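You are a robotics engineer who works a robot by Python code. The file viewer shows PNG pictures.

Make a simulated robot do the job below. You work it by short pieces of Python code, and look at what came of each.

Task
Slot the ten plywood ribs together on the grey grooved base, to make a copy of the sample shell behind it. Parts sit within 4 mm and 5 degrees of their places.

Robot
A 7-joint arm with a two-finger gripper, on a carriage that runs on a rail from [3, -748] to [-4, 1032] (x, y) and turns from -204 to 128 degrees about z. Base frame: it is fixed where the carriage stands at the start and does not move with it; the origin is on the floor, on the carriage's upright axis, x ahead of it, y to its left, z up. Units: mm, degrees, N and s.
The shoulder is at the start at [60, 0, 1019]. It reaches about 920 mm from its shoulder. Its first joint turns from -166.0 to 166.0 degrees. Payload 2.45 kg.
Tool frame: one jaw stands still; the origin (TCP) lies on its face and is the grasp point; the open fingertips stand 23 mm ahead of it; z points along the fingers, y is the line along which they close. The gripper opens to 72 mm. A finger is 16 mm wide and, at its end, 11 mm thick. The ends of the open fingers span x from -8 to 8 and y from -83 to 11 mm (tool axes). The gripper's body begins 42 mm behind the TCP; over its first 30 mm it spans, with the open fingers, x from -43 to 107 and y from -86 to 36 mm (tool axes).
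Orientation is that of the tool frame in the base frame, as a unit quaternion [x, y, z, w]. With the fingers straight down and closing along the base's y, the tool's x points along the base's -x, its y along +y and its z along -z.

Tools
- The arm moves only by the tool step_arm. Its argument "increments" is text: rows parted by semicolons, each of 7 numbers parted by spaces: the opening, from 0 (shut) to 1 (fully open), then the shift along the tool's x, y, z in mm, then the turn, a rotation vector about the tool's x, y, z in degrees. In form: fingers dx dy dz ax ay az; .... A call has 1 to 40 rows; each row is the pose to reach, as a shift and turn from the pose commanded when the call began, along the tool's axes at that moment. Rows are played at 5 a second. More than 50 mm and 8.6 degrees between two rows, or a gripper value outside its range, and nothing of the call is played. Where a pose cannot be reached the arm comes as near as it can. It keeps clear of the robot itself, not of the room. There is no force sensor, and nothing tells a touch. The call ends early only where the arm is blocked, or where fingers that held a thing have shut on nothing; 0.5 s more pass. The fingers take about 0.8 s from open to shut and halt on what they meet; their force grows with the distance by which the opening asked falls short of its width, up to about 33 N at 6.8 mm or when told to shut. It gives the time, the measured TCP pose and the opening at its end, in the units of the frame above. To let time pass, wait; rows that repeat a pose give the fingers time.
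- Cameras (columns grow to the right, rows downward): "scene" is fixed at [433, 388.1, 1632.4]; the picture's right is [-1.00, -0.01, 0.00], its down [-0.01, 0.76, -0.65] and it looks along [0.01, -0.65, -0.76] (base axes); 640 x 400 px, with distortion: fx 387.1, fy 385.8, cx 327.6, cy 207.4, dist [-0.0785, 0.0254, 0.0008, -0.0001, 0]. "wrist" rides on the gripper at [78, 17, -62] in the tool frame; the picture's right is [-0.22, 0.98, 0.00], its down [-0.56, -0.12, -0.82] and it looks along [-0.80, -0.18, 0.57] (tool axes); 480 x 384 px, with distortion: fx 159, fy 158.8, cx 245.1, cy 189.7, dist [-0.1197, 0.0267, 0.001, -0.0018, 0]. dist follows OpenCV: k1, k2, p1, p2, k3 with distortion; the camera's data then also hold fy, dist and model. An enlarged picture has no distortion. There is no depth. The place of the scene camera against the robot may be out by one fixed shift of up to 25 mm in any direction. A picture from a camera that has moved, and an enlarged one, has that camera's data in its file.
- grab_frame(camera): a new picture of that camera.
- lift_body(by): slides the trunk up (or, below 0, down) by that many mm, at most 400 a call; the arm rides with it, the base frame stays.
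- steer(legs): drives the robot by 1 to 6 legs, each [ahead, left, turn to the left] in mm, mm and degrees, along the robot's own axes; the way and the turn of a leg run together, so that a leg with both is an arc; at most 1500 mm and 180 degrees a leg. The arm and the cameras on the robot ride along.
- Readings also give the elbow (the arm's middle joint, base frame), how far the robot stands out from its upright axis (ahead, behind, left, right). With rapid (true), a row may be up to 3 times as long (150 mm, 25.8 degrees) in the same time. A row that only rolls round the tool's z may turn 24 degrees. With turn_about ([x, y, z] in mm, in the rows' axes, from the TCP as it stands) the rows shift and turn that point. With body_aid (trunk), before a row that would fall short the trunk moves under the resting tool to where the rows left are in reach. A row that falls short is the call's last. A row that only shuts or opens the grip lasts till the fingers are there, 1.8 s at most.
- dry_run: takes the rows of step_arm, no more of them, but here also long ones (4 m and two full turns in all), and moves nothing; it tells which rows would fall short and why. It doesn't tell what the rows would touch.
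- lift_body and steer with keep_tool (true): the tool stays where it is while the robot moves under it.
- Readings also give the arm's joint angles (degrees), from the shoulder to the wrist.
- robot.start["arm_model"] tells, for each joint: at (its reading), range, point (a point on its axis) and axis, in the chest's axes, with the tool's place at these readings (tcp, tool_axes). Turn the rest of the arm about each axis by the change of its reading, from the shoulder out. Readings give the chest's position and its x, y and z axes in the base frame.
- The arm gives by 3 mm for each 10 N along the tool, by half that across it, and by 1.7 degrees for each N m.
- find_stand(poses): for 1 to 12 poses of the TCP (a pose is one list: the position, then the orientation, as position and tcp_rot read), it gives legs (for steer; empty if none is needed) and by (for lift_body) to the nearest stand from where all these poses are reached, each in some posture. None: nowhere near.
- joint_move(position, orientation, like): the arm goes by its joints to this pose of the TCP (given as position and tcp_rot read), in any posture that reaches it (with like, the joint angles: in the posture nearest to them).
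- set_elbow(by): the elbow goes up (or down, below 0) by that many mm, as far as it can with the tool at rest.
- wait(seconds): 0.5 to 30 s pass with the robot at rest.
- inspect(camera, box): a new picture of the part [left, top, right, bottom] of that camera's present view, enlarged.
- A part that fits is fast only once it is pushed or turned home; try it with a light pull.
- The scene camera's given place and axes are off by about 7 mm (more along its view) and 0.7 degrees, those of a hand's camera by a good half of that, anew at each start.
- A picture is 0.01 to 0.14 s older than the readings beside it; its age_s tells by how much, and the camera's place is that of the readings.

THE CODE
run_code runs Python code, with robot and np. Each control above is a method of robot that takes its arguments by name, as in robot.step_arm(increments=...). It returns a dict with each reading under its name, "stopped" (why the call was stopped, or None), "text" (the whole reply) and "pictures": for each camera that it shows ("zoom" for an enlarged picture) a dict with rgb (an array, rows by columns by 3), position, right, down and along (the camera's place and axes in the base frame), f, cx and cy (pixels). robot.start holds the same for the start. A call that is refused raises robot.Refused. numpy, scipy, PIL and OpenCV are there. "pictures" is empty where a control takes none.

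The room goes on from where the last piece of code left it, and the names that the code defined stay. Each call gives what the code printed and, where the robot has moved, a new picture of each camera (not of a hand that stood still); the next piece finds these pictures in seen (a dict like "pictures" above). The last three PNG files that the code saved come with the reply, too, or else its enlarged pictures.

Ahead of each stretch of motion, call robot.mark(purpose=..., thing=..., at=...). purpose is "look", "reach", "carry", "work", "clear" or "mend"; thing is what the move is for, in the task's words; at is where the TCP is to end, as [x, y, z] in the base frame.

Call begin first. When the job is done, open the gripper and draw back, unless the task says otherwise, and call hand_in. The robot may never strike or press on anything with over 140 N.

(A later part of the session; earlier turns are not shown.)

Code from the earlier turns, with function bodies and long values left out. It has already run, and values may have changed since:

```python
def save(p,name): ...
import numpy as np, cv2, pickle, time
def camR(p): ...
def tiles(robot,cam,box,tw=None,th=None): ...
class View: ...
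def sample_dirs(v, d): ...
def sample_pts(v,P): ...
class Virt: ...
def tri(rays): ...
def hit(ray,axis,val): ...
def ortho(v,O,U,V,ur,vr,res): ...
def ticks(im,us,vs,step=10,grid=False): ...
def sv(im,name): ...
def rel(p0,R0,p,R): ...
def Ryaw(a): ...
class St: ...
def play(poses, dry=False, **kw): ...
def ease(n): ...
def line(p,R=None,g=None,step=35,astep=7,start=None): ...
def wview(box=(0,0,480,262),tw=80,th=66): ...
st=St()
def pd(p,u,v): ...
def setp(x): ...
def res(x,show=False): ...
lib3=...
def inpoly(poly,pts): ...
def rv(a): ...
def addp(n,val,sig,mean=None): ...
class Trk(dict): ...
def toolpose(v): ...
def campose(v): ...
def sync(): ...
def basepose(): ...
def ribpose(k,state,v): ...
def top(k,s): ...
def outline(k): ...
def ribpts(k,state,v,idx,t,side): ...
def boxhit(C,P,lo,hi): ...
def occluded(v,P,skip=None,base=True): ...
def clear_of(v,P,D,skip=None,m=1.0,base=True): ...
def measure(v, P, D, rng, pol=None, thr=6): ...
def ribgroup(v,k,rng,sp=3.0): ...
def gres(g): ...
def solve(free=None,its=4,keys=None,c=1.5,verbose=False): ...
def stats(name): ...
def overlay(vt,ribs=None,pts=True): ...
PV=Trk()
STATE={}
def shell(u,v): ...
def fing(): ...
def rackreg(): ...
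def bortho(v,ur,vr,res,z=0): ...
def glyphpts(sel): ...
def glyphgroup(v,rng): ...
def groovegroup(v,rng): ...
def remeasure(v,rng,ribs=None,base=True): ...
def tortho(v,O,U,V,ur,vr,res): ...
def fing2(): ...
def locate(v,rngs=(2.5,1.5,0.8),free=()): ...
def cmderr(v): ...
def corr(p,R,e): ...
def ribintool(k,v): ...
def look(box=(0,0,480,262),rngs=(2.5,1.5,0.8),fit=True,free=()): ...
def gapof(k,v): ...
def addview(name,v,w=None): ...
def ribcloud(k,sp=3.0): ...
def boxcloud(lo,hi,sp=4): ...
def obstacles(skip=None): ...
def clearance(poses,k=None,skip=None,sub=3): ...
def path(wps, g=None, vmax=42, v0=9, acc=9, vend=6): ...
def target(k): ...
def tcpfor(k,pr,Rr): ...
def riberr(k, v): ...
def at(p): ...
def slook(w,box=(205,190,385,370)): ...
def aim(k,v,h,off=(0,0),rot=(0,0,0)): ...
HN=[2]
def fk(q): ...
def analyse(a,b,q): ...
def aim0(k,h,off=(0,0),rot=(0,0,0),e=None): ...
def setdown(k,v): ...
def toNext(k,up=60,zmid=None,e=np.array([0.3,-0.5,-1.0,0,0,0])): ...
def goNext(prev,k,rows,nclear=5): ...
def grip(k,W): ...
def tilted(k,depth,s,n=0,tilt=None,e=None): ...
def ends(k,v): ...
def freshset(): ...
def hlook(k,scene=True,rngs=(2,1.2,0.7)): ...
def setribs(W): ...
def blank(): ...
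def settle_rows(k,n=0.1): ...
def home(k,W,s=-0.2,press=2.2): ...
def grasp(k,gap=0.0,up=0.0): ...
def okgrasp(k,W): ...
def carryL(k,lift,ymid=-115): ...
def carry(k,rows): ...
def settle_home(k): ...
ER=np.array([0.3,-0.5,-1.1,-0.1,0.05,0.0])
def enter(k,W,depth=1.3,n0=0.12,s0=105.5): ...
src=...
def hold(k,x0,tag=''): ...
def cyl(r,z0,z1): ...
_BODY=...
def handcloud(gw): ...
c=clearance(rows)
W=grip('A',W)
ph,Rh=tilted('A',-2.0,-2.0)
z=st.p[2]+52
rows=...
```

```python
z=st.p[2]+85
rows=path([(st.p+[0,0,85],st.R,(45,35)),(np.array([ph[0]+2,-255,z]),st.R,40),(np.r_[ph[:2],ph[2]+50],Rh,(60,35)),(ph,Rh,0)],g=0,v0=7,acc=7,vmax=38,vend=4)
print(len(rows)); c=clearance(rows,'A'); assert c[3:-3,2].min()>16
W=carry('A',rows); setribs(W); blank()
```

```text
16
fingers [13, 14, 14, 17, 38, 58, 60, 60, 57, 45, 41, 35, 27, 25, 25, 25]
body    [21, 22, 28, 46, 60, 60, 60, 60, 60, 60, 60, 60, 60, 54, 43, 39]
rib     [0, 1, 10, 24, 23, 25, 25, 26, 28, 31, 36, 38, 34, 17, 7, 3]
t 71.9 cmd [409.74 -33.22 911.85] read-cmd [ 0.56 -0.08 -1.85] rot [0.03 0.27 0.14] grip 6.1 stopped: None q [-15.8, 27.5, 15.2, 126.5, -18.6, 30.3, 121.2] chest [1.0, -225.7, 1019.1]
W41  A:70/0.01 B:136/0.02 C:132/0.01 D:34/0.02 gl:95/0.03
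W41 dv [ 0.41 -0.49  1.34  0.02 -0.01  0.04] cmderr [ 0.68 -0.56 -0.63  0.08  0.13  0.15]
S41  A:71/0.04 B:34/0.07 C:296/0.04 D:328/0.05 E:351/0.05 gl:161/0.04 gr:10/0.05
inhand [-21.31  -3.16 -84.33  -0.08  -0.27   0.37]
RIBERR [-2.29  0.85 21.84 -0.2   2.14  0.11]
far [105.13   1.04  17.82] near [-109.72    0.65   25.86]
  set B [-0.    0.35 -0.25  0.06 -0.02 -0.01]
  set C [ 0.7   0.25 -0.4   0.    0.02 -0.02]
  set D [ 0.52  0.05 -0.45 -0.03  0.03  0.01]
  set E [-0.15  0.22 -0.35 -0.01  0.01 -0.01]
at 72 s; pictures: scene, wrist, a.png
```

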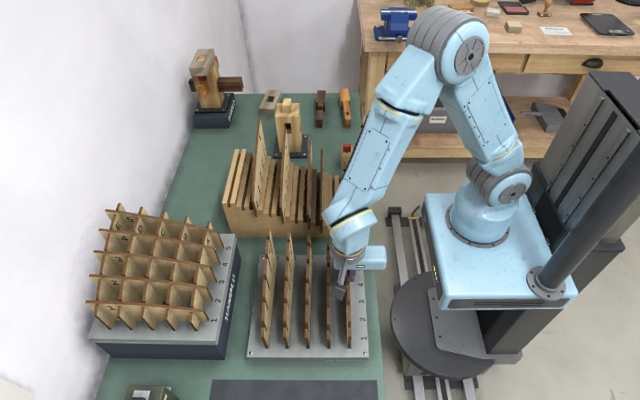

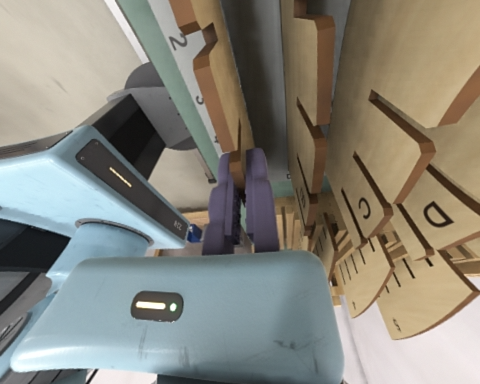

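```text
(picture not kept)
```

```python
W=enter('A',W,depth=1.2,n0=0.15); blank()
```

```text
far [105.13   1.04  17.82] near [-109.72    0.65   25.86]
t 72.6 cmd [408.85 -33.59 908.83] read-cmd [ 1.75  0.89 -0.83] rot [0.03 0.27 0.14] grip 6.1 stopped: None q [-16.0, 27.7, 15.1, 126.8, -18.6, 29.9, 121.4] chest [1.0, -225.7, 1019.1]
W42  A:70/0.01 B:128/0.02 C:127/0.01 D:28/0.02 gl:96/0.03
W42 dv [-0.22 -0.74  0.97  0.03 -0.02  0.01] cmderr [ 0.65 -0.27  0.27  0.05  0.25  0.18]
S42  A:73/0.03 B:33/0.06 C:294/0.04 D:329/0.05 E:351/0.05 gl:162/0.04 gr:8/0.03
inhand [-21.32  -3.12 -84.39  -0.04  -0.25   0.39]
RIBERR [-2.17 -0.26 19.6  -0.23  2.13  0.15]
far [105.26   0.02  15.61] near [-109.6    -0.54   23.59]
W41 W42 cmd [-0.89 -0.37 -3.02  0.    0.    0.  ] act [-1.03 -0.09 -2.17 -0.03  0.07  0.03] 
   qcmd [-0.17  0.3  -0.2   0.28 -0.01 -0.68  0.36] 
   qact [-0.15  0.21 -0.12  0.21 -0.01 -0.41  0.24]
at 73 s; pictures: scene, wrist, a.png
```

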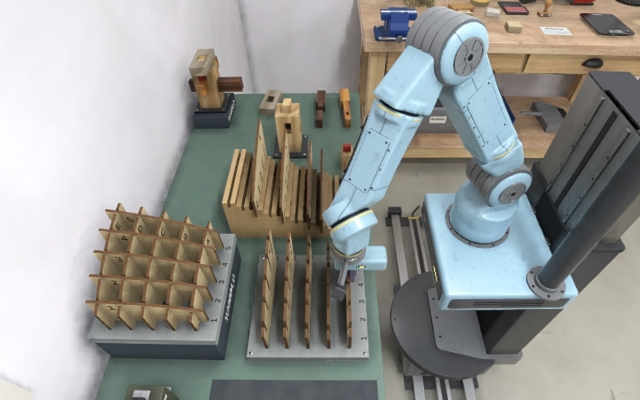

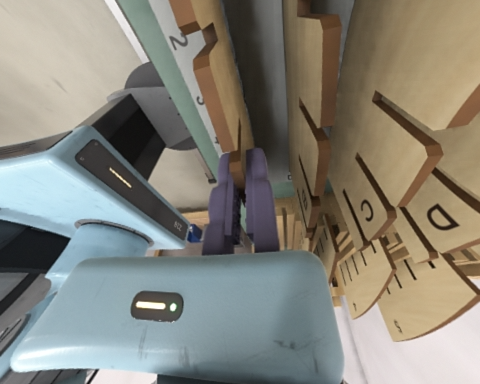

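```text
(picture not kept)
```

```python
E0=np.array([0.55,-0.5,-0.2,0.05,0.2,0.15])
print([np.round(x[1]-st.p,1).tolist() for x in settle_rows('A')])
W=settle_home('A'); blank()
```

```text
[[0.1, -0.0, -2.8], [0.1, -0.6, -5.3], [0.1, -3.0, -5.8], [0.1, -1.6, -7.2], [0.1, -0.2, -8.7], [0.1, 0.3, -10.2]]
t 73.9 cmd [408.93 -33.27 898.61] read-cmd [ 1.47 -0.83 -0.51] rot [-0.13  0.29 -0.04] grip 6.1 stopped: None q [-19.5, 28.9, 11.9, 126.6, -20.6, 29.6, 124.2] chest [0.9, -225.5, 1019.1]
W43  A:70/0.01 B:121/0.01 C:100/0.01 D:11/0.02 gl:117/0.04
W43 dv [-0.19 -0.24  0.58  0.15 -0.    0.15] cmderr [ 0.27 -0.55  0.73  0.07  0.22  0.15]
S43  A:56/0.05 B:30/0.05 C:296/0.04 D:329/0.05 E:350/0.05 gl:160/0.04 gr:8/0.04
inhand [-21.35  -3.01 -84.37   0.04  -0.22   0.4 ]
RIBERR [ 0.81 -0.08  9.    0.05  0.08 -0.02]
far [108.31  -0.12   8.85] near [-106.69   -0.05    9.15]
t 74.9 cmd [408.98 -32.86 887.21] read-cmd [1.52 1.16 2.79] rot [-0.13  0.29 -0.04] grip 6.1 stopped: None q [-20.3, 30.2, 11.2, 126.5, -20.5, 28.1, 125.0] chest [0.5, -226.0, 1019.4]
W44  A:68/0.01 B:104/0.01 C:69/0.01 gl:128/0.04
W44 dv [-0.31 -0.15  0.54  0.01  0.01  0.07] cmderr [ 0.62  0.21  3.04 -0.07  0.26  0.11]
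S44  A:50/0.06 B:29/0.06 C:296/0.04 D:329/0.05 E:351/0.05 gl:148/0.04
inhand [-21.4   -3.09 -84.35  -0.01  -0.19   0.4 ]
RIBERR [-0.23  0.2  -0.14 -0.05 -0.05 -0.04]
far [107.27   0.13  -0.05] near [-107.73    0.26   -0.23]
  set B [-0.01  0.3  -0.32  0.01 -0.02 -0.01]
  set C [ 0.68  0.22 -0.44 -0.02  0.01 -0.02]
  set D [ 0.5   0.04 -0.44 -0.04  0.03  0.01]
  set E [-0.11  0.24 -0.37 -0.01  0.   -0.01]
at 75 s; pictures: scene, wrist, a.png
```

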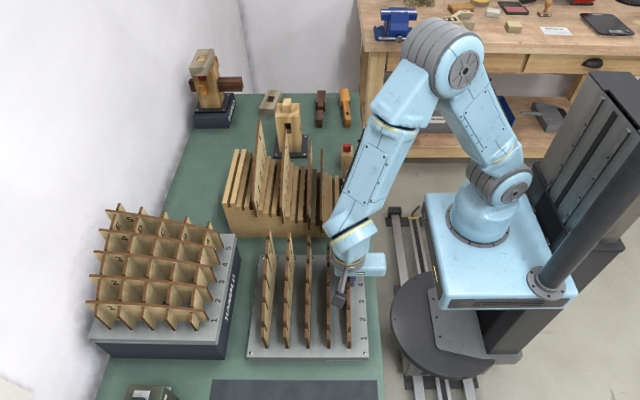

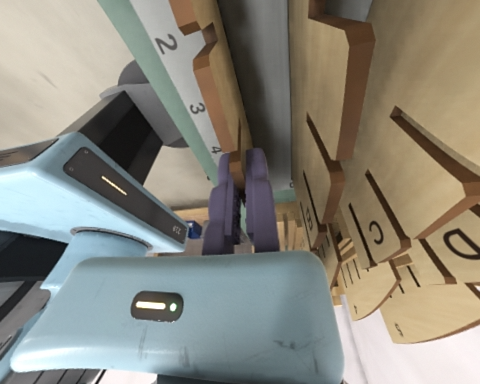

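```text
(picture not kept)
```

```python
setdown('A',W)
ER=np.array([0.6,-0.5,-1.0,-0.08,0.03,0.0])
rows=toNext('5',up=105,zmid=1060,e=ER); print(len(rows)); c=clearance(rows)
assert c[:,1].min()>7 and c[5:-4,0].min()>15
W=goNext('A','5',rows)
assert okgrasp('5',W)
W=grip('5',W); blank()
```

```text
19
fingers [1, 0, 2, 3, 20, 40, 60, 60, 60, 60, 60, 60, 60, 50, 37, 10, 3, 1, 1]
body    [17, 18, 25, 41, 60, 60, 60, 60, 60, 60, 60, 60, 60, 60, 60, 60, 41, 28, 23]
t 75.8 cmd [408.98 -32.86 887.21] read-cmd [ 0.62  0.86 -1.71] rot [0.03 0.29 0.21] grip 16.8 stopped: None q [-20.5, 30.7, 10.9, 126.8, -20.5, 27.3, 125.5] chest [0.9, -225.8, 1019.0]
t 79.7 cmd [ 633.5  -331.8  1007.16] read-cmd [0.   0.3  0.04] rot [ 0.16  0.11 -0.03] grip 16.8 stopped: None q [15.4, 38.4, 8.4, 81.1, -25.7, 71.7, 64.2] chest [0.9, -225.7, 1018.6]
W45  1:79/0.05 2:27/0.02 3:88/0.02 4:123/0.06 5:88/0.11
W45 dv [-0.01 -0.66  0.49 -0.04 -0.02 -0.03] cmderr [-0.15 -0.38  0.51  0.06  0.07 -0.07]
rib in tool [ -21.58   -3.61 -109.07   -0.     -0.14    0.42] gap 0.44892618355524405
t 80.5 cmd [ 633.25 -331.8  1007.16] read-cmd [ 0.05  0.2  -0.16] rot [ 0.08  0.03 -0.03] grip 6.0 stopped: None q [15.4, 38.4, 8.4, 81.2, -25.7, 71.6, 64.2] chest [0.8, -225.7, 1018.6]
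W46  1:81/0.04 2:28/0.04 3:91/0.02 4:138/0.02 5:80/0.02
W46 dv [-0.25 -0.77  0.21 -0.04  0.   -0.  ] cmderr [-0.34 -0.62  0.01  0.02  0.06 -0.06]
inhand [ -22.14   -3.14 -108.6     0.03    0.08    0.43]
at 81 s; pictures: scene, wrist, a.png
```

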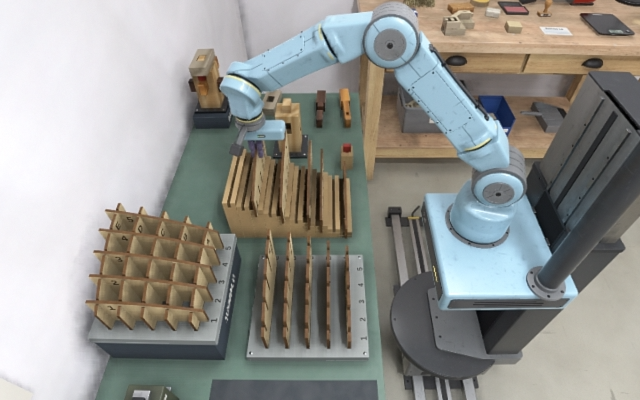

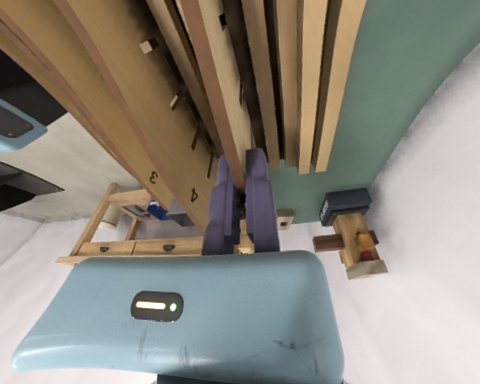

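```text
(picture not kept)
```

```python
def toph(L,k): return float(top(L,(int(k)-3)*44))-16.3
def carryN(k,zb,above=4):
    ph,Rh=aim0(k,toph('E',k)+above,off=(0.2,-0.2)); lift=zb-PV['rack'+k][2]; z=st.p[2]+lift
    return path([(st.p+[0,0,lift],st.R,(min(lift-26,70),60)),(np.r_[ph[:2],max(z,ph[2]+35)],Rh,(50,min(40,max(z-ph[2],35)-8))),(ph,Rh,0)],g=0,v0=7,acc=7,vmax=38,vend=4)
print({k:[round(toph(L,k),1) for L in 'EDCBA'] for k in '54321'})
E0=np.array([0.2,-0.5,-0.6,0.0,0.1,0.1])
rows=carryN('5',1005); print(len(rows)); c=clearance(rows,'5'); d=play(rows,dry=True); print(d)
assert c[3:-3,2].min()>16 and d.startswith('every')
W=carry('5',rows); setribs(W)
sv(overlay(Virt(W,toolpose(W)[0]+[-20,-3,-90],600,900,900,up=(1,0,0))),'a.png')
sv(overlay(Virt(W.S,target('5')[0]+[0,0,140],3000,1000,800,up=(0,0,1))),'b.png')
```

```text
{'5': [132.0, 120.8, 107.1, 90.7, 71.7], '4': [124.5, 115.4, 103.7, 89.5, 72.6], '3': [112.5, 105.5, 95.9, 83.8, 69.0], '2': [96.2, 91.2, 83.7, 73.6, 60.9], '1': [75.4, 72.5, 66.9, 58.9, 48.4]}
21
fingers [45, 47, 52, 60, 60, 60, 60, 60, 60, 60, 60, 60, 60, 60, 60, 60, 60, 60, 60, 60, 60]
body    [57, 60, 60, 60, 60, 60, 60, 60, 60, 60, 60, 60, 60, 60, 60, 60, 60, 60, 60, 60, 60]
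rib     [1, 1, 10, 24, 50, 52, 49, 48, 48, 49, 52, 56, 60, 60, 59, 51, 47, 36, 19, 9, 5]
every row is in reach
t 85.1 cmd [ 516.86  -95.48 1067.22] read-cmd [ 0.74  1.88 -0.22] rot [ 0.15  0.03 -0.02] grip 6.0 stopped: None q [8.2, 23.4, 32.9, 100.8, -33.6, 70.3, 10.3] chest [1.0, -225.7, 1018.7]
W47  1:62/0.04 2:247/0.03 3:284/0.05 B:11/0.00 4:308/0.05 C:221/0.02 5:127/0.02 D:253/0.02 E:282/0.03
W47 dv [-0.35  0.13  0.68 -0.01 -0.08 -0.02] cmderr [ 0.45  1.92  0.52  0.23 -0.03 -0.06]
S47  A:212/0.06 B:235/0.18 C:292/0.04 5:262/0.04 D:318/0.05 E:334/0.05 gl:347/0.04
inhand [ -21.84   -3.12 -108.38   -0.     -0.11    0.44]
RIBERR [  0.99   2.8  137.25   0.31  -0.3   -0.07]
far [108.49   2.67 137.82] near [-106.51    2.94  136.69]
  set A [-0.27  0.12 -0.14 -0.05 -0.05 -0.02]
  set B [-0.04  0.68 -0.32  0.26 -0.02  0.07]
  set C [ 0.51  0.21 -0.38 -0.01  0.01 -0.03]
  set D [ 0.36  0.08 -0.39 -0.   -0.   -0.  ]
  set E [-0.25  0.2  -0.31 -0.   -0.03 -0.  ]
at 85 s; pictures: scene, wrist, a.png, b.png
```

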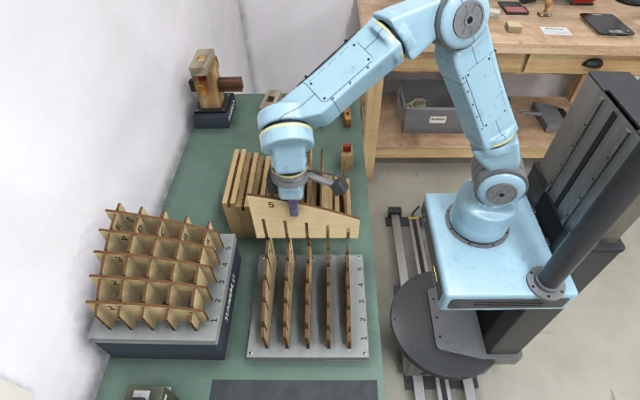

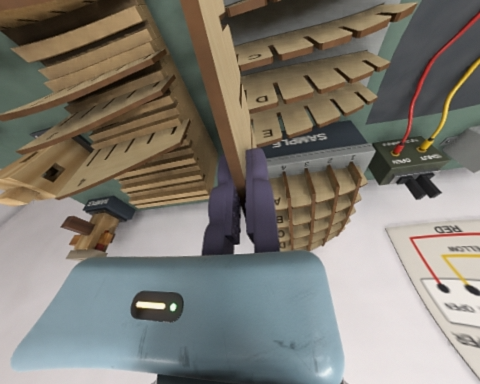

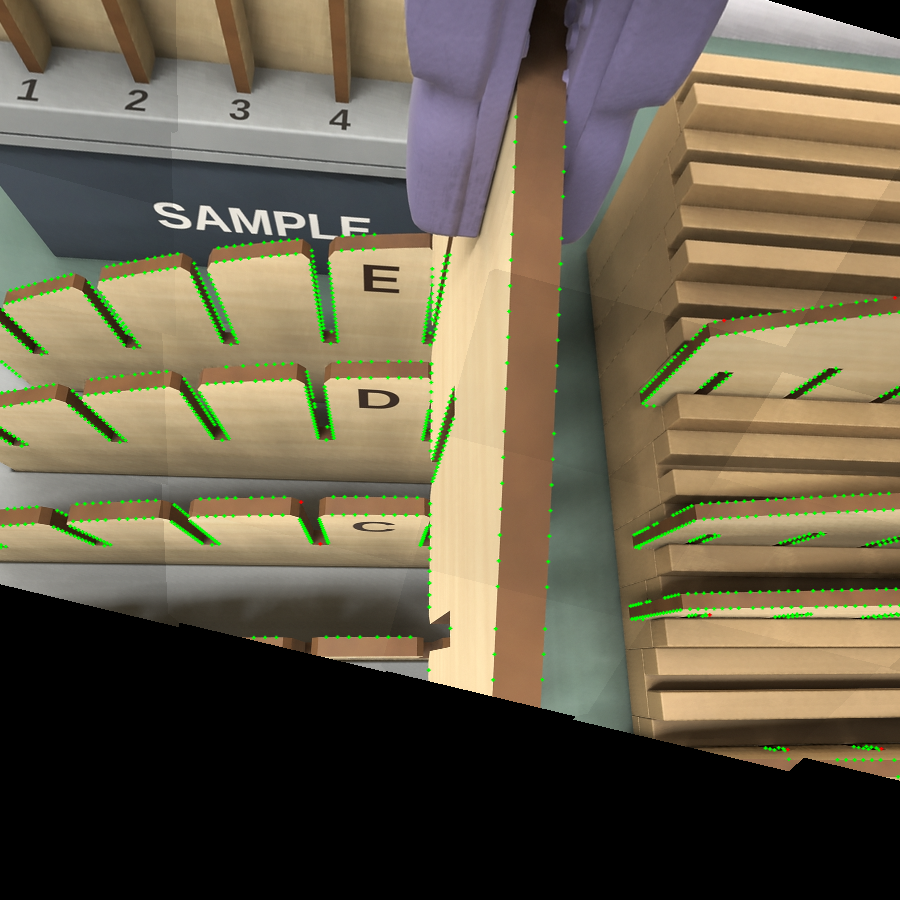

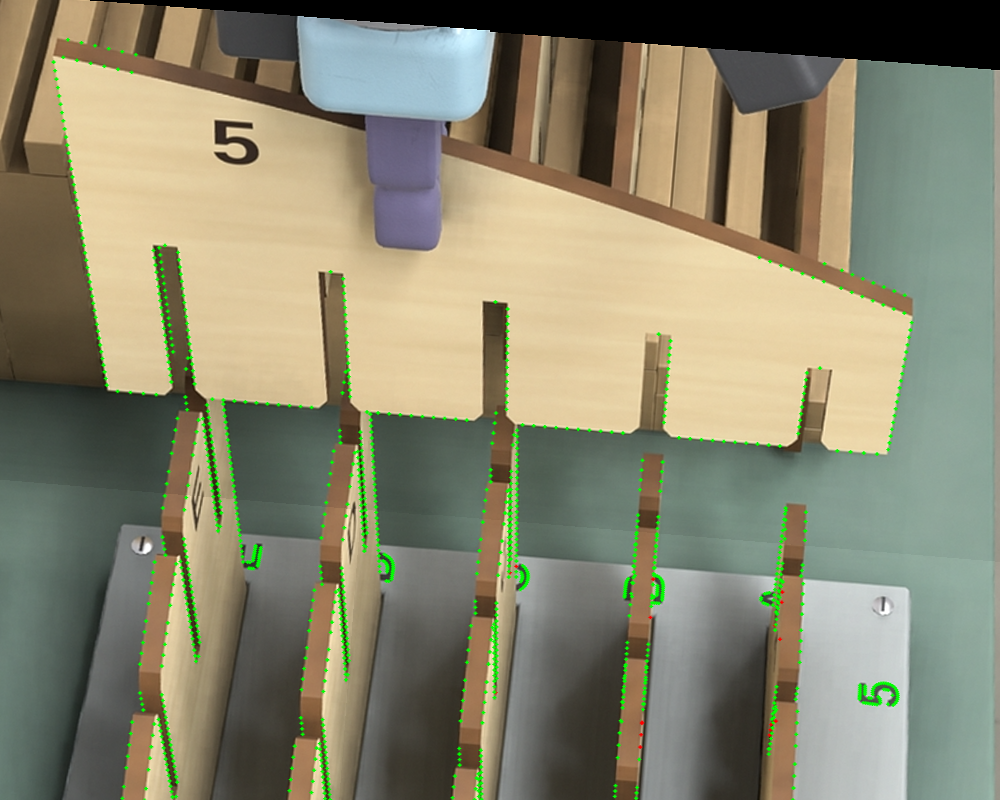

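```python
def cross(k,W):
    # offsets at each crossing: ds at the cross rib's lower edge, dn at the letter rib's top
    p,R=ribpose(k,W.state[k],W); out=[]
    for i,L in enumerate('ABCDE'):
        pl,Rl=ribpose(L,W.state[L],W); c=(int(k)-3)*44
        a=(p+R@[(i-2)*44,0,0]-pl)@Rl; b=(p+R@[(i-2)*44,0,PV['sb'+k][i]]-pl)@Rl
        out.append((a[1],-(a[0]-c),-(b[0]-c),a[2]-top(L,c),b[2]-top(L,c)))
    out=np.array(out); print(' ds',out[:,0],'dn low',out[:,1],'dn slot end',out[:,2],'\n low over top',out[:,3],'slot end over top',out[:,4]); return out
cross('5',W)
Wp=W
p,R=aim('5',W,132.5,off=(0.2,-0.1)); print(p-st.p,np.degrees((R*st.R.inv()).as_rotvec()))
play(line(p,R,step=3)); W=hlook('5'); analyse(Wp,W,st.log[-1][5]); cross('5',W); blank()
```

```text
ds [0.77 0.89 0.81 0.91 0.78] dn low [2.52 2.76 3.34 3.11 2.36] dn slot end [2.29 2.5  3.05 2.78 1.96] 
 low over top [64.85 46.29 30.26 16.75  5.73] slot end over top [101.58  92.12  84.22  77.87  72.34]
[-0.22 -2.29 -4.88] [-0.31  0.3   0.07]
t 86.0 cmd [ 516.64  -97.78 1062.34] read-cmd [ 0.06  1.58 -0.94] rot [0.   0.19 0.02] grip 6.0 stopped: None q [8.2, 23.7, 32.5, 101.3, -33.9, 70.0, 10.4] chest [1.0, -225.7, 1018.7]
W48  1:74/0.04 2:248/0.03 3:287/0.05 B:13/0.01 4:310/0.05 C:236/0.02 5:129/0.02 D:268/0.02 E:289/0.03
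W48 dv [-0.6  -0.22  0.37 -0.03 -0.08 -0.11] cmderr [-0.35  0.8  -0.58  0.03  0.11 -0.14]
S48  A:209/0.07 B:235/0.19 C:295/0.05 5:262/0.04 D:318/0.05 E:336/0.05 gl:347/0.04 gr:10/0.06
inhand [ -21.85   -3.12 -108.26   -0.01   -0.1     0.44]
RIBERR [ -0.89  -1.56 131.6   -0.2    0.15  -0.07]
far [106.61  -1.7  131.32] near [-108.39   -1.42  131.88]
W47 W48 cmd [-0.22 -2.29 -4.88 -0.31  0.3   0.07] act [-1.03 -3.42 -5.96 -0.5   0.44 -0.  ] 
   qcmd [-0.    0.34 -0.21  0.4  -0.25 -0.36  0.14] 
   qact [ 0.    0.33 -0.3   0.61 -0.35 -0.36  0.22]
 ds [-1.15 -0.95 -1.07 -0.96 -1.08] dn low [-1.86 -1.64 -1.05 -1.29 -2.03] dn slot end [-1.76 -1.5  -0.85 -1.08 -1.84] 
 low over top [59.88 40.98 24.56 10.68 -0.68] slot end over top [96.62 86.81 78.52 71.8  65.93]
at 86 s; pictures: scene, wrist, a.png
```

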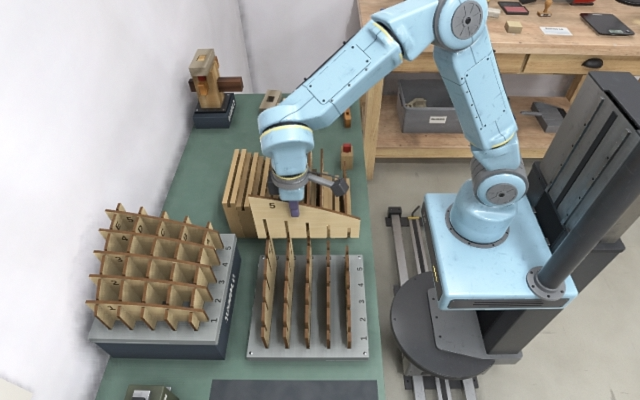

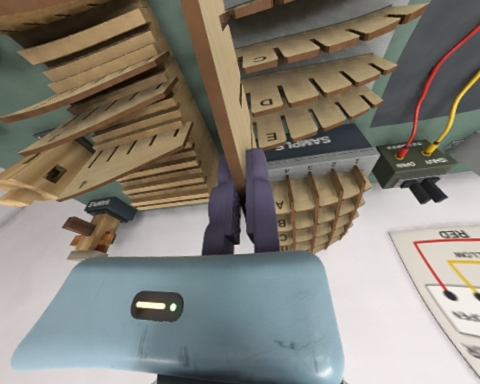

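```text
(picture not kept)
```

```python
def lower(k,W,h,step=12,s0=0.2,n0=-0.1,gain=1.0):
    e=riberr(k,W); R=rv(e[3:]); m=e[:3]+R@[0,0,25]; d=target(k)[1]@np.array([(s0-m[0])*gain,(n0-m[1])*gain,0])
    p1=st.p+d+[0,0,-1.0]; p2=st.p+d+[0,0,h-e[2]]; L=p1[2]-p2[2]; n=1
    while True:
        w=np.minimum(np.minimum(3+3*np.arange(n),4+4*np.arange(n)[::-1]),step)
        if w.sum()>=L: break
        n+=1
    play([(0,p1,st.R)]+[(0,p1+(p2-p1)*t,st.R) for t in np.cumsum(w)/w.sum()])
    W2_=hlook(k); cross(k,W2_); return W2_
W=lower('5',W,70); setribs(W)
sv(Virt(W.S,target('5')[0]+[0,0,110],2400,800,640,up=(0,0,1)).im,'a.png')
```

```text
t 88.1 cmd [ 517.66  -96.4  1000.74] read-cmd [-0.26  2.   -0.34] rot [0.   0.19 0.02] grip 6.0 stopped: None q [6.2, 28.3, 30.4, 106.1, -34.0, 59.4, 16.9] chest [1.0, -225.7, 1018.7]
W49  1:15/0.02 2:185/0.03 3:227/0.08 B:21/0.02 4:223/0.04 C:206/0.02 5:93/0.02 D:240/0.02 E:248/0.03
W49 dv [-0.11  0.26 -0.02 -0.05 -0.12 -0.03] cmderr [-0.23  1.25  0.23  0.04  0.13 -0.09]
S49  A:187/0.07 B:212/0.23 C:239/0.03 5:181/0.05 D:269/0.05 E:287/0.05 gl:353/0.04 gr:16/0.03
inhand [ -21.92   -3.13 -108.06   -0.04   -0.12    0.42]
RIBERR [ 0.16  0.27 71.01 -0.23  0.15 -0.05]
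far [107.66   0.18  70.72] near [-107.34    0.36   71.29]
 ds [-0.01 -0.26 -0.05  0.04 -0.11] dn low [-0.03 -0.06  0.81  0.42 -0.16] dn slot end [0.09 0.1  1.07 0.67 0.06] 
 low over top [ -0.7  -19.64 -36.04 -49.95 -61.28] slot end over top [36.04 26.19 17.92 11.17  5.33]
  set A [-0.3   0.02 -0.15 -0.14 -0.05 -0.04]
  set B [-0.32  0.66 -0.3   0.28 -0.03  0.12]
  set C [ 0.49  0.22 -0.28 -0.    0.04 -0.01]
  set D [ 0.19  0.1  -0.29  0.   -0.    0.01]
  set E [-0.28  0.25 -0.27  0.   -0.05  0.02]
at 88 s; pictures: scene, wrist, a.png
```

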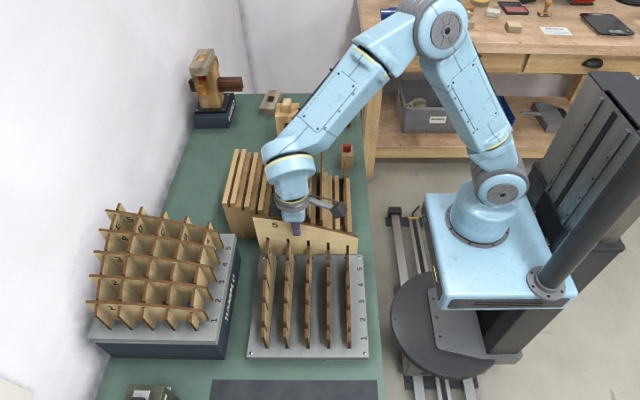

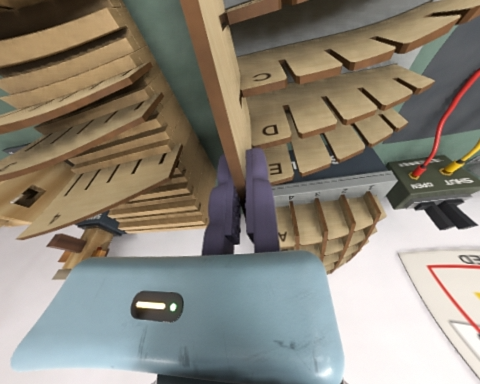

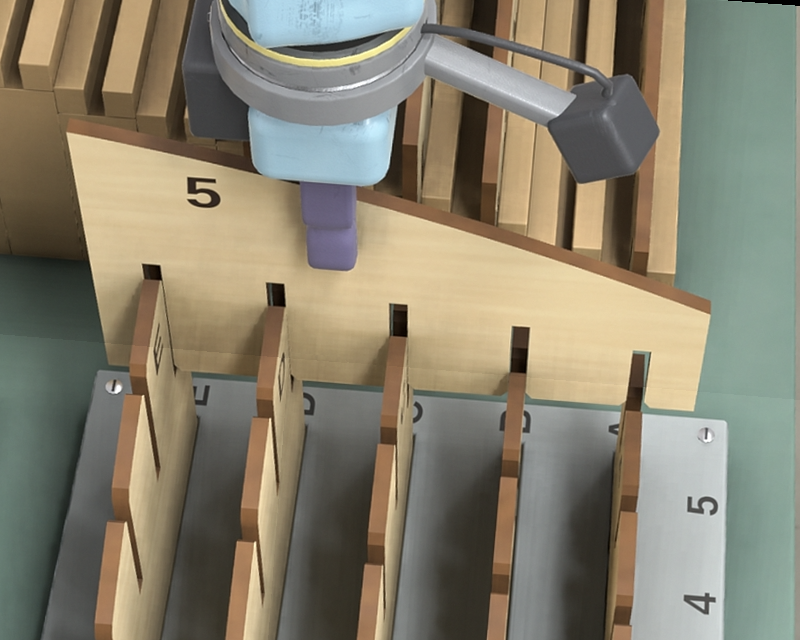

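```python
W=lower('5',W,47,step=6,n0=-0.1); setribs(W); blank()
```

```text
t 89.7 cmd [517.64 -96.87 976.73] read-cmd [-0.64  0.87 -1.23] rot [0.   0.19 0.02] grip 6.0 stopped: None q [5.5, 30.2, 29.2, 108.1, -34.2, 54.9, 19.6] chest [1.0, -225.7, 1018.7]
W50  1:7/0.01 2:148/0.03 3:218/0.07 B:19/0.02 4:174/0.06 C:193/0.01 5:83/0.02 D:243/0.02 E:213/0.02
W50 dv [-0.29  0.16 -0.1   0.07 -0.11 -0.06] cmderr [-1.22  0.26 -1.27  0.09  0.12 -0.08]
S50  A:178/0.06 B:184/0.06 C:240/0.05 5:152/0.04 D:261/0.05 E:268/0.04 gl:232/0.03 gr:86/0.10
inhand [ -21.88   -3.09 -108.18   -0.     -0.13    0.47]
RIBERR [-0.79 -1.04 45.32 -0.15  0.13  0.02]
far [106.71  -1.01  45.08] near [-108.29   -1.07   45.56]
 ds [-0.29 -0.44 -0.41 -0.47 -0.35] dn low [-1.39 -1.36 -0.47 -0.44 -0.36] dn slot end [-1.32 -1.27 -0.28 -0.26 -0.23] 
 low over top [-26.42 -45.33 -61.71 -75.58 -86.99] slot end over top [ 10.31   0.49  -7.75 -14.47 -20.39]
  set A [-0.27 -0.07 -0.15  0.29 -0.05 -0.07]
  set B [-0.28  0.33 -0.3   0.57 -0.03 -0.04]
  set C [ 0.51  0.23 -0.27  0.52  0.05 -0.03]
  set D [ 0.58  0.13 -0.29  0.45  0.01  0.02]
  set E [ 0.7   0.18 -0.18  0.62 -0.04  0.03]
at 90 s; pictures: scene, wrist, a.png
```

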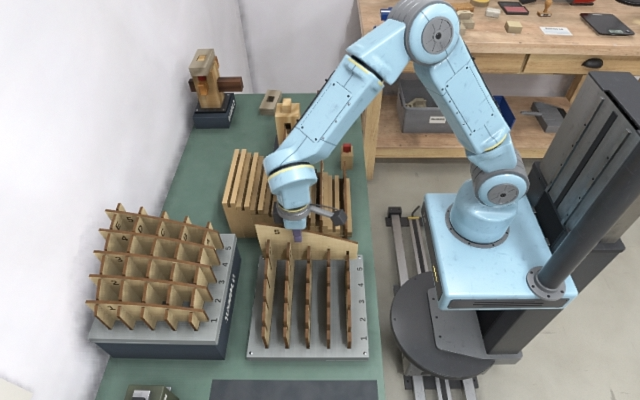

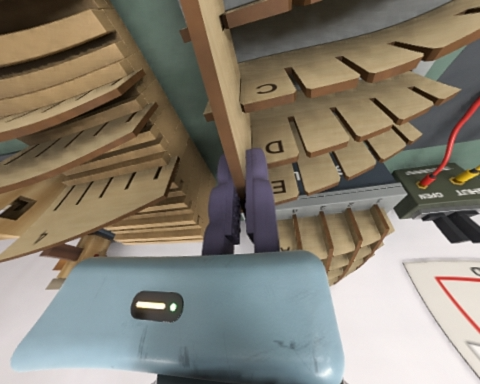

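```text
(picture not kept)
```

```python
W=lower('5',W,28,step=6,n0=0.1,s0=0.1); setribs(W); blank()
```

```text
t 91.0 cmd [518.47 -95.8  959.41] read-cmd [-0.07  0.1  -2.41] rot [ 0.    0.19 -0.09] grip 6.0 stopped: None q [4.5, 32.0, 28.2, 108.8, -34.7, 52.2, 21.5] chest [1.0, -225.7, 1018.7]
W51  2:126/0.04 3:192/0.07 B:17/0.01 4:131/0.05 C:166/0.01 5:76/0.01 D:240/0.02 E:171/0.02
W51 dv [-0.14  0.01  1.09  0.02 -0.02  0.03] cmderr [-0.64  0.16 -1.33  0.07  0.17 -0.13]
S51  A:131/0.05 B:100/0.11 C:234/0.03 5:143/0.03 D:242/0.05 E:255/0.04 gl:231/0.03
inhand [ -21.92   -3.16 -108.69    0.02   -0.12    0.46]
RIBERR [ 0.49 -0.16 27.45 -0.14  0.17 -0.03]
far [107.99  -0.22  27.13] near [-107.01   -0.1    27.78]
 ds [ 0.5  -0.03  0.2   0.19  0.26] dn low [-0.42 -0.42  0.07  0.16  0.2 ] dn slot end [-0.36 -0.33  0.24  0.3   0.3 ] 
 low over top [ -44.22  -63.16  -79.59  -93.56 -104.94] slot end over top [ -7.49 -17.33 -25.63 -32.44 -38.32]
  set A [-0.28 -0.06 -0.15 -0.21 -0.05 -0.07]
  set B [-0.26  0.62 -0.31  0.19 -0.03  0.03]
  set C [ 0.2   0.28 -0.27 -0.01  0.05 -0.  ]
  set D [ 0.35  0.13 -0.26 -0.22 -0.01  0.01]
  set E [ 0.45  0.17 -0.21 -0.06 -0.05  0.01]
at 91 s; pictures: scene, wrist, a.png
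```

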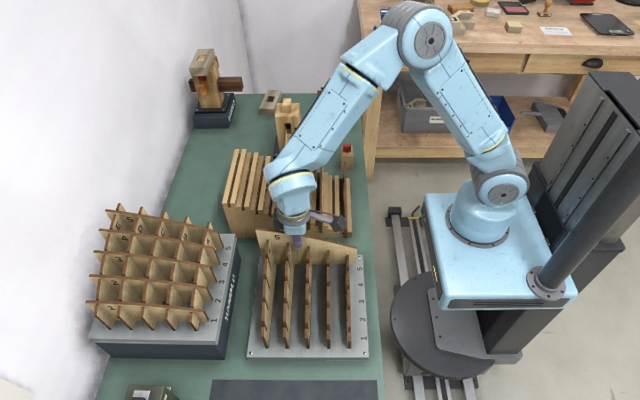

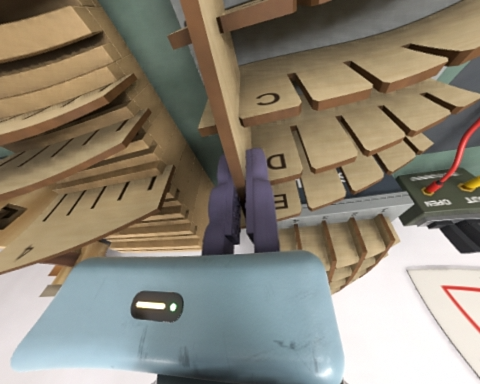

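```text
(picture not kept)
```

```python
robot.mark(purpose='work',thing='plywood rib 5',at=at(tcpfor('5',*target('5'))[0]))
W=lower('5',W,-2.8,step=8,n0=-0.1,s0=0.2); setribs(W)
sv(Virt(W.S,target('5')[0]+[0,30,70],2400,800,640,up=(0,0,1)).im,'a.png')
```

```text
t 92.7 cmd [518.1  -95.8  929.16] read-cmd [0.1  0.2  0.44] rot [-0.    0.07 -0.09] grip 6.0 stopped: None q [4.4, 34.8, 28.1, 110.1, -36.8, 48.0, 25.6] chest [0.5, -225.9, 1019.0]
W52  2:96/0.03 3:136/0.06 B:19/0.00 4:49/0.06 C:165/0.01 5:43/0.01 D:185/0.02 E:42/0.02 gl:35/0.06
W52 dv [-0.12  0.12  0.06 -0.   -0.08  0.04] cmderr [-0.51 -0.13  1.1   0.07  0.01 -0.13]
S52  A:92/0.05 B:189/0.25 C:212/0.03 5:86/0.04 D:228/0.04 E:255/0.04 gl:231/0.03
inhand [ -21.81   -3.17 -108.51   -0.01   -0.2     0.43]
RIBERR [ 0.73 -0.46 -0.21 -0.17 -0.06 -0.09]
far [108.23  -0.62  -0.11] near [-106.77   -0.3    -0.32]
 ds [ 0.69 -0.04  0.38  0.42  0.41] dn low [-0.58 -0.71 -0.3  -0.29 -0.14] dn slot end [-0.5  -0.6  -0.07 -0.09 -0.  ] 
 low over top [ -72.24  -91.02 -107.23 -120.95 -132.18] slot end over top [-35.5  -45.19 -53.26 -59.83 -65.56]
  set A [-0.24 -0.01 -0.15 -0.22 -0.05 -0.01]
  set B [-0.31  0.65 -0.3   0.22 -0.03  0.11]
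  set C [ 0.14  0.31 -0.26 -0.02  0.07  0.02]
  set D [ 0.23  0.12 -0.3  -0.27  0.02  0.07]
  set E [ 0.47  0.19 -0.28 -0.02 -0.05  0.08]
at 93 s; pictures: scene, wrist, a.png
```

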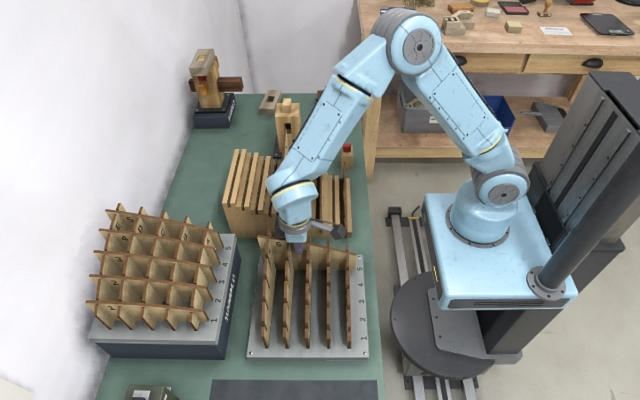

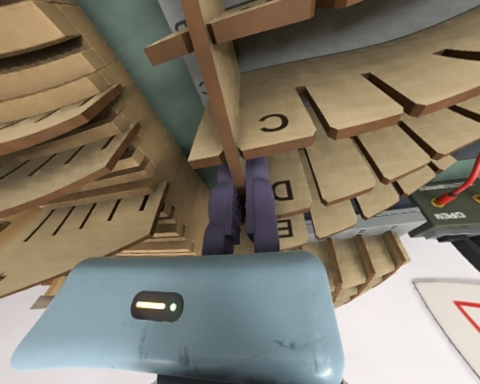

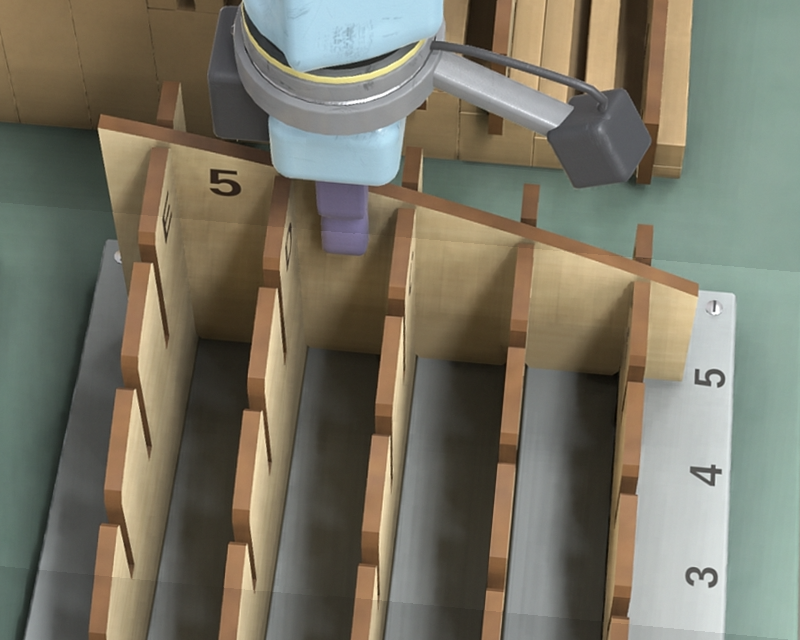

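```python
setdown('5',W)
ER=np.array([0.5,-0.5,-0.6,0,0.03,0.0])
rows=toNext('4',up=90,zmid=1045,e=ER); print(len(rows)); c=clearance(rows)
assert c[:,1].min()>7 and c[5:-4,0].min()>15
W=goNext('5','4',rows)
assert okgrasp('4',W)
W=grip('4',W)
E0=np.array([-0.3,0.8,-0.5,0.08,0.1,-0.1])
rows=carryN('4',990,above=3); print(len(rows)); c=clearance(rows,'4'); blank()
```

```text
21
fingers [0, 1, 3, 3, 17, 43, 58, 60, 60, 60, 60, 60, 60, 59, 54, 49, 39, 10, 3, 1, 1]
body    [22, 23, 30, 44, 60, 60, 60, 60, 60, 60, 60, 60, 60, 60, 60, 60, 60, 60, 43, 30, 25]
t 93.3 cmd [518.1  -95.8  929.16] read-cmd [-0.1   0.8  -2.66] rot [-0.    0.07 -0.09] grip 16.7 stopped: None q [4.2, 35.0, 27.9, 110.2, -36.9, 47.6, 25.9] chest [0.8, -225.8, 1018.7]
t 97.7 cmd [ 569.62 -332.11  976.47] read-cmd [-0.12  0.21 -1.27] rot [ 0.08 -0.05  0.11] grip 16.7 stopped: None q [16.4, 32.7, 7.0, 98.8, -20.3, 56.9, 67.7] chest [0.3, -225.7, 1018.5]
W53  1:90/0.03 2:78/0.03 3:104/0.03 4:78/0.06
W53 dv [ 0.28 -0.05  0.51 -0.1   0.02 -0.03] cmderr [-0.22 -0.01 -1.39 -0.07 -0.04 -0.03]
rib in tool [ -21.59   -3.86 -102.27   -0.13    0.06    0.38] gap 0.49954203268362685
t 98.5 cmd [ 569.32 -332.11  976.47] read-cmd [ 0.28  0.31 -0.77] rot [-0.08 -0.05  0.11] grip 6.0 stopped: None q [16.4, 32.6, 7.0, 98.7, -20.3, 57.1, 67.6] chest [0.2, -225.7, 1018.5]
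W54  1:91/0.02 2:79/0.03 3:119/0.02 4:78/0.01
W54 dv [-0.06  0.27  0.27 -0.07 -0.   -0.06] cmderr [ 0.12  0.19 -0.66 -0.08 -0.07 -0.03]
inhand [ -21.48   -3.24 -102.15   -0.02    0.25    0.42]
22
fingers [46, 48, 54, 60, 60, 60, 60, 60, 60, 60, 60, 60, 60, 60, 60, 60, 60, 60, 60, 60, 60, 60]
body    [60, 60, 60, 60, 60, 60, 60, 60, 60, 60, 60, 60, 60, 60, 60, 60, 60, 60, 60, 60, 60, 60]
rib     [1, 1, 11, 23, 49, 60, 60, 60, 60, 60, 60, 60, 60, 53, 44, 35, 33, 32, 31, 17, 7, 3]
at 99 s; pictures: scene, wrist, a.png
```

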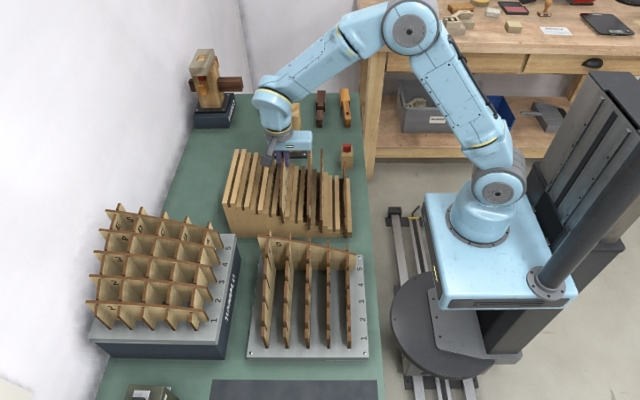

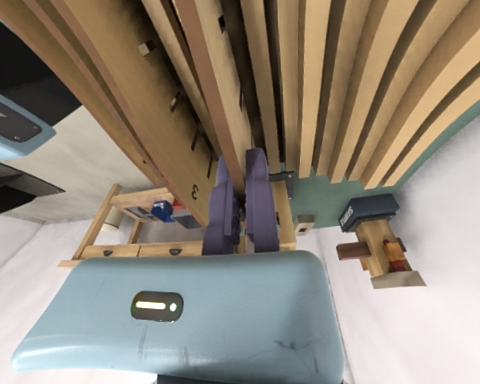

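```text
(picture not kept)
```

```python
def freshset():
    out=[]
    for kk,s in list(STATE.items()):
        if s.startswith('set'):
            x=PV[s+kk].copy(); STATE[kk]='set%d'%HN[0]; HN[0]+=1
            if kk in 'ABCDE': m=[0.18,x[1],-16.28,0,0,0]; addp(STATE[kk]+kk,m,[.15,.4,.1,.03,.4,.05])
            else: addp(STATE[kk]+kk,x,[.4,.4,.3,.4,.1,.1],[x[0],x[1],x[2],0,0,0])
            out.append(STATE[kk]+kk)
    return out
W=carry('4',rows); cross('4',W); setribs(W); blank()
```

```text
t 103.2 cmd [ 516.2   -52.77 1052.28] read-cmd [ 1.6   0.87 -1.08] rot [-0.23  0.09  0.12] grip 6.0 stopped: None q [1.9, 25.9, 31.5, 99.8, -34.7, 68.8, 16.4] chest [0.2, -226.3, 1019.5]
W55  1:53/0.04 2:208/0.03 3:255/0.05 B:16/0.01 4:122/0.02 C:214/0.02 5:41/0.02 D:238/0.02 E:244/0.02 gl:8/0.06
W55 dv [-0.65  0.21  0.96  0.11 -0.07 -0.07] cmderr [ 0.25 -0.08 -0.25 -0.12 -0.02 -0.04]
S55  A:166/0.05 B:99/0.08 4:254/0.03 C:215/0.03 5:36/0.06 D:231/0.06 E:245/0.04 gl:231/0.03
inhand [ -21.42   -3.08 -101.68   -0.01    0.07    0.44]
RIBERR [  1.09  -1.44 128.17  -0.11  -0.27   0.13]
far [108.59  -1.2  128.67] near [-106.41   -1.69  127.67]
 ds [0.72 0.69 0.74 0.81 0.78] dn low [-1.93 -1.78 -1.04 -0.87 -0.72] dn slot end [-1.86 -1.69 -0.93 -0.75 -0.6 ] 
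 low over top [55.15 38.49 24.42 12.97  4.08] slot end over top [91.85 83.61 76.53 70.83 66.65]
  set A [-0.29  0.15 -0.28 -0.08  0.    0.01]
  set B [-0.24  0.29 -0.28 -0.04  0.    0.01]
  set C [ 0.37  0.28 -0.27 -0.03  0.01 -0.  ]
  set 5 [ 0.62 -0.53 -0.16  0.07 -0.01 -0.04]
  set D [ 0.44  0.17 -0.31 -0.03  0.01  0.05]
  set E [ 0.52  0.16 -0.29 -0.04  0.    0.05]
at 103 s; pictures: scene, wrist, a.png
```

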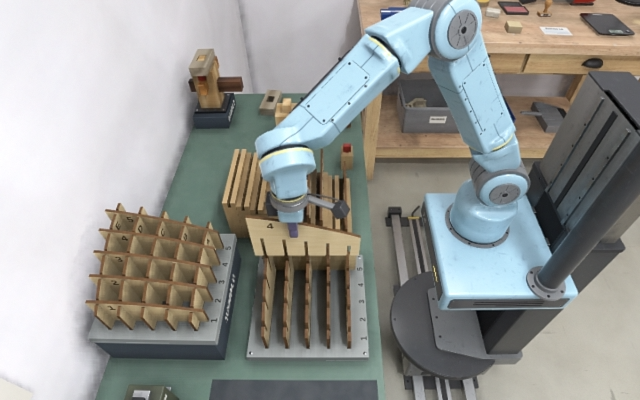

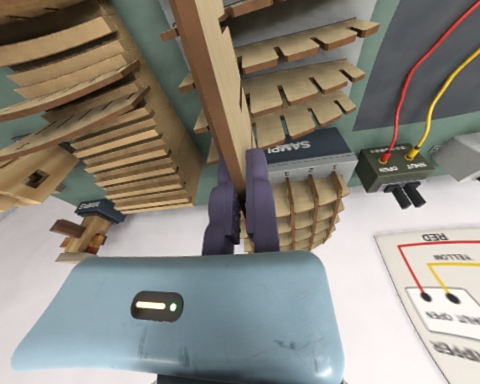

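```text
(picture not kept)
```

```python
W=lower('4',W,66); blank()
```

```text
t 105.3 cmd [515.43 -51.48 990.12] read-cmd [-0.13  0.08 -1.92] rot [-0.23  0.09  0.01] grip 6.0 stopped: None q [-0.1, 30.3, 29.3, 105.0, -34.8, 57.7, 23.2] chest [0.2, -226.4, 1019.4]
W56  1:3/0.05 2:129/0.04 3:190/0.04 B:60/0.01 4:90/0.01 C:199/0.02 5:55/0.01 D:203/0.02 E:200/0.03
W56 dv [ 0.1   0.43  0.88  0.05 -0.04  0.01] cmderr [-0.63  0.18 -1.07 -0.12 -0.01 -0.05]
S56  A:140/0.05 B:82/0.04 4:196/0.03 C:192/0.03 5:11/0.05 D:210/0.05 E:219/0.04 gl:209/0.03
inhand [ -21.24   -3.16 -101.76   -0.04    0.05    0.39]
RIBERR [-0.39 -0.   65.1  -0.14 -0.28  0.08]
far [107.11   0.15  65.63] near [-107.89   -0.16   64.58]
 ds [-0.63 -0.76 -0.72 -0.62 -0.62] dn low [-0.44  0.1   0.16  0.19  0.13] dn slot end [-0.35  0.21  0.3   0.35  0.27] 
 low over top [ -7.93 -24.57 -38.65 -50.09 -58.97] slot end over top [28.76 20.54 13.47  7.77  3.6 ]
at 105 s; pictures: scene, wrist, a.png
```

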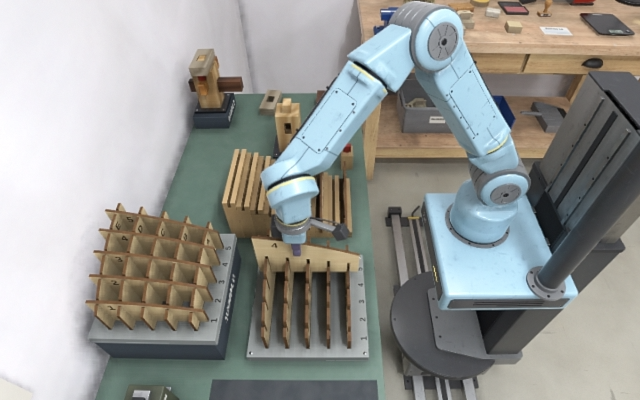

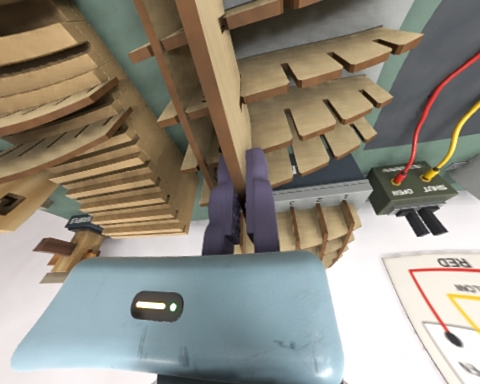

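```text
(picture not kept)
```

```python
def finishN(k,W,hmid):
    W=lower(k,W,hmid,step=7); e=riberr(k,W)
    if e[2]<hmid+2 and abs(e[4])<0.8 and cmderr(W)[2]<1.8:
        robot.mark(purpose='work',thing='plywood rib '+k,at=at(tcpfor(k,*target(k))[0]))
        W=lower(k,W,-2.8,step=8); setribs(W)
    sv(Virt(W.S,target(k)[0]+[0,10,70],2200,760,640,up=(0,0,1)).im,'a.png')
    return W
p,R=tcpfor('4',*target('4')); c=clearance([(0,p+[0,0,-3],R)],sub=1); assert c[:,1].min()>5
W=finishN('4',W,30)
```

```text
fingers [10]
body    [14]
t 107.2 cmd [516.14 -51.64 955.01] read-cmd [ 1.06  0.34 -1.61] rot [-0.23  0.09  0.12] grip 6.0 stopped: None q [-1.4, 33.4, 27.5, 106.8, -35.3, 52.1, 26.7] chest [0.3, -226.3, 1019.4]
W57  2:90/0.03 3:141/0.04 B:67/0.01 4:72/0.02 C:201/0.02 5:62/0.01 D:215/0.02 E:139/0.03
W57 dv [-1.22  0.44  0.73  0.1  -0.07  0.01] cmderr [-0.6   0.38 -1.4  -0.12 -0.05 -0.02]
S57  A:127/0.05 B:77/0.05 4:130/0.03 C:181/0.03 5:28/0.06 D:191/0.06 E:203/0.03 gl:214/0.03
inhand [ -21.47   -3.1  -101.83   -0.01    0.03    0.4 ]
RIBERR [ 0.2   0.15 29.59 -0.12 -0.36  0.13]
far [107.7    0.38  30.26] near [-107.3    -0.09   28.92]
 ds [-0.01 -0.15 -0.11 -0.04 -0.05] dn low [-0.38 -0.02 -0.06  0.02  0.04] dn slot end [-0.31  0.07  0.08  0.15  0.16] 
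 low over top [-43.56 -60.15 -74.14 -85.53 -94.34] slot end over top [ -6.87 -15.03 -22.03 -27.67 -31.77]
t 108.8 cmd [516.29 -51.93 922.62] read-cmd [0.71 0.13 1.28] rot [-0.    0.09 -0.11] grip 6.0 stopped: None q [-2.5, 36.3, 25.9, 107.9, -35.8, 47.7, 29.3] chest [-0.2, -226.4, 1019.6]
W58  2:54/0.03 3:95/0.03 B:69/0.01 4:46/0.01 C:187/0.02 5:52/0.01 D:170/0.02 E:49/0.02
W58 dv [-0.34  0.97 -0.02 -0.06 -0.04  0.1 ] cmderr [ 0.15  0.55  1.39 -0.06  0.09 -0.04]
S58  A:46/0.04 B:71/0.05 4:76/0.02 C:162/0.03 5:46/0.06 D:168/0.05 E:198/0.03 gl:227/0.03
inhand [ -21.65   -3.08 -102.09    0.06    0.26    0.4 ]
RIBERR [ 0.73  0.13 -0.21  0.    0.03  0.1 ]
far [108.23   0.31  -0.26] near [-106.77   -0.05   -0.16]
 ds [0.34 0.32 0.37 0.42 0.43] dn low [-0.38 -0.02 -0.14 -0.07 -0.05] dn slot end [-0.38 -0.02 -0.11 -0.08 -0.06] 
 low over top [ -72.77  -89.66 -103.95 -115.65 -124.73] slot end over top [-36.08 -44.54 -51.83 -57.79 -62.16]
  set A [-0.36  0.24 -0.28 -0.56 -0.    0.  ]
  set B [-0.07  0.3  -0.29 -0.4  -0.    0.  ]
  set C [-0.28  0.23 -0.27 -0.48  0.04 -0.01]
  set 5 [ 0.53 -0.47 -0.41 -0.38  0.    0.04]
  set D [-0.28  0.18 -0.29 -0.43 -0.    0.03]
  set E [-0.33  0.16 -0.3  -0.45 -0.01  0.03]
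at 109 s; pictures: scene, wrist, a.png
```

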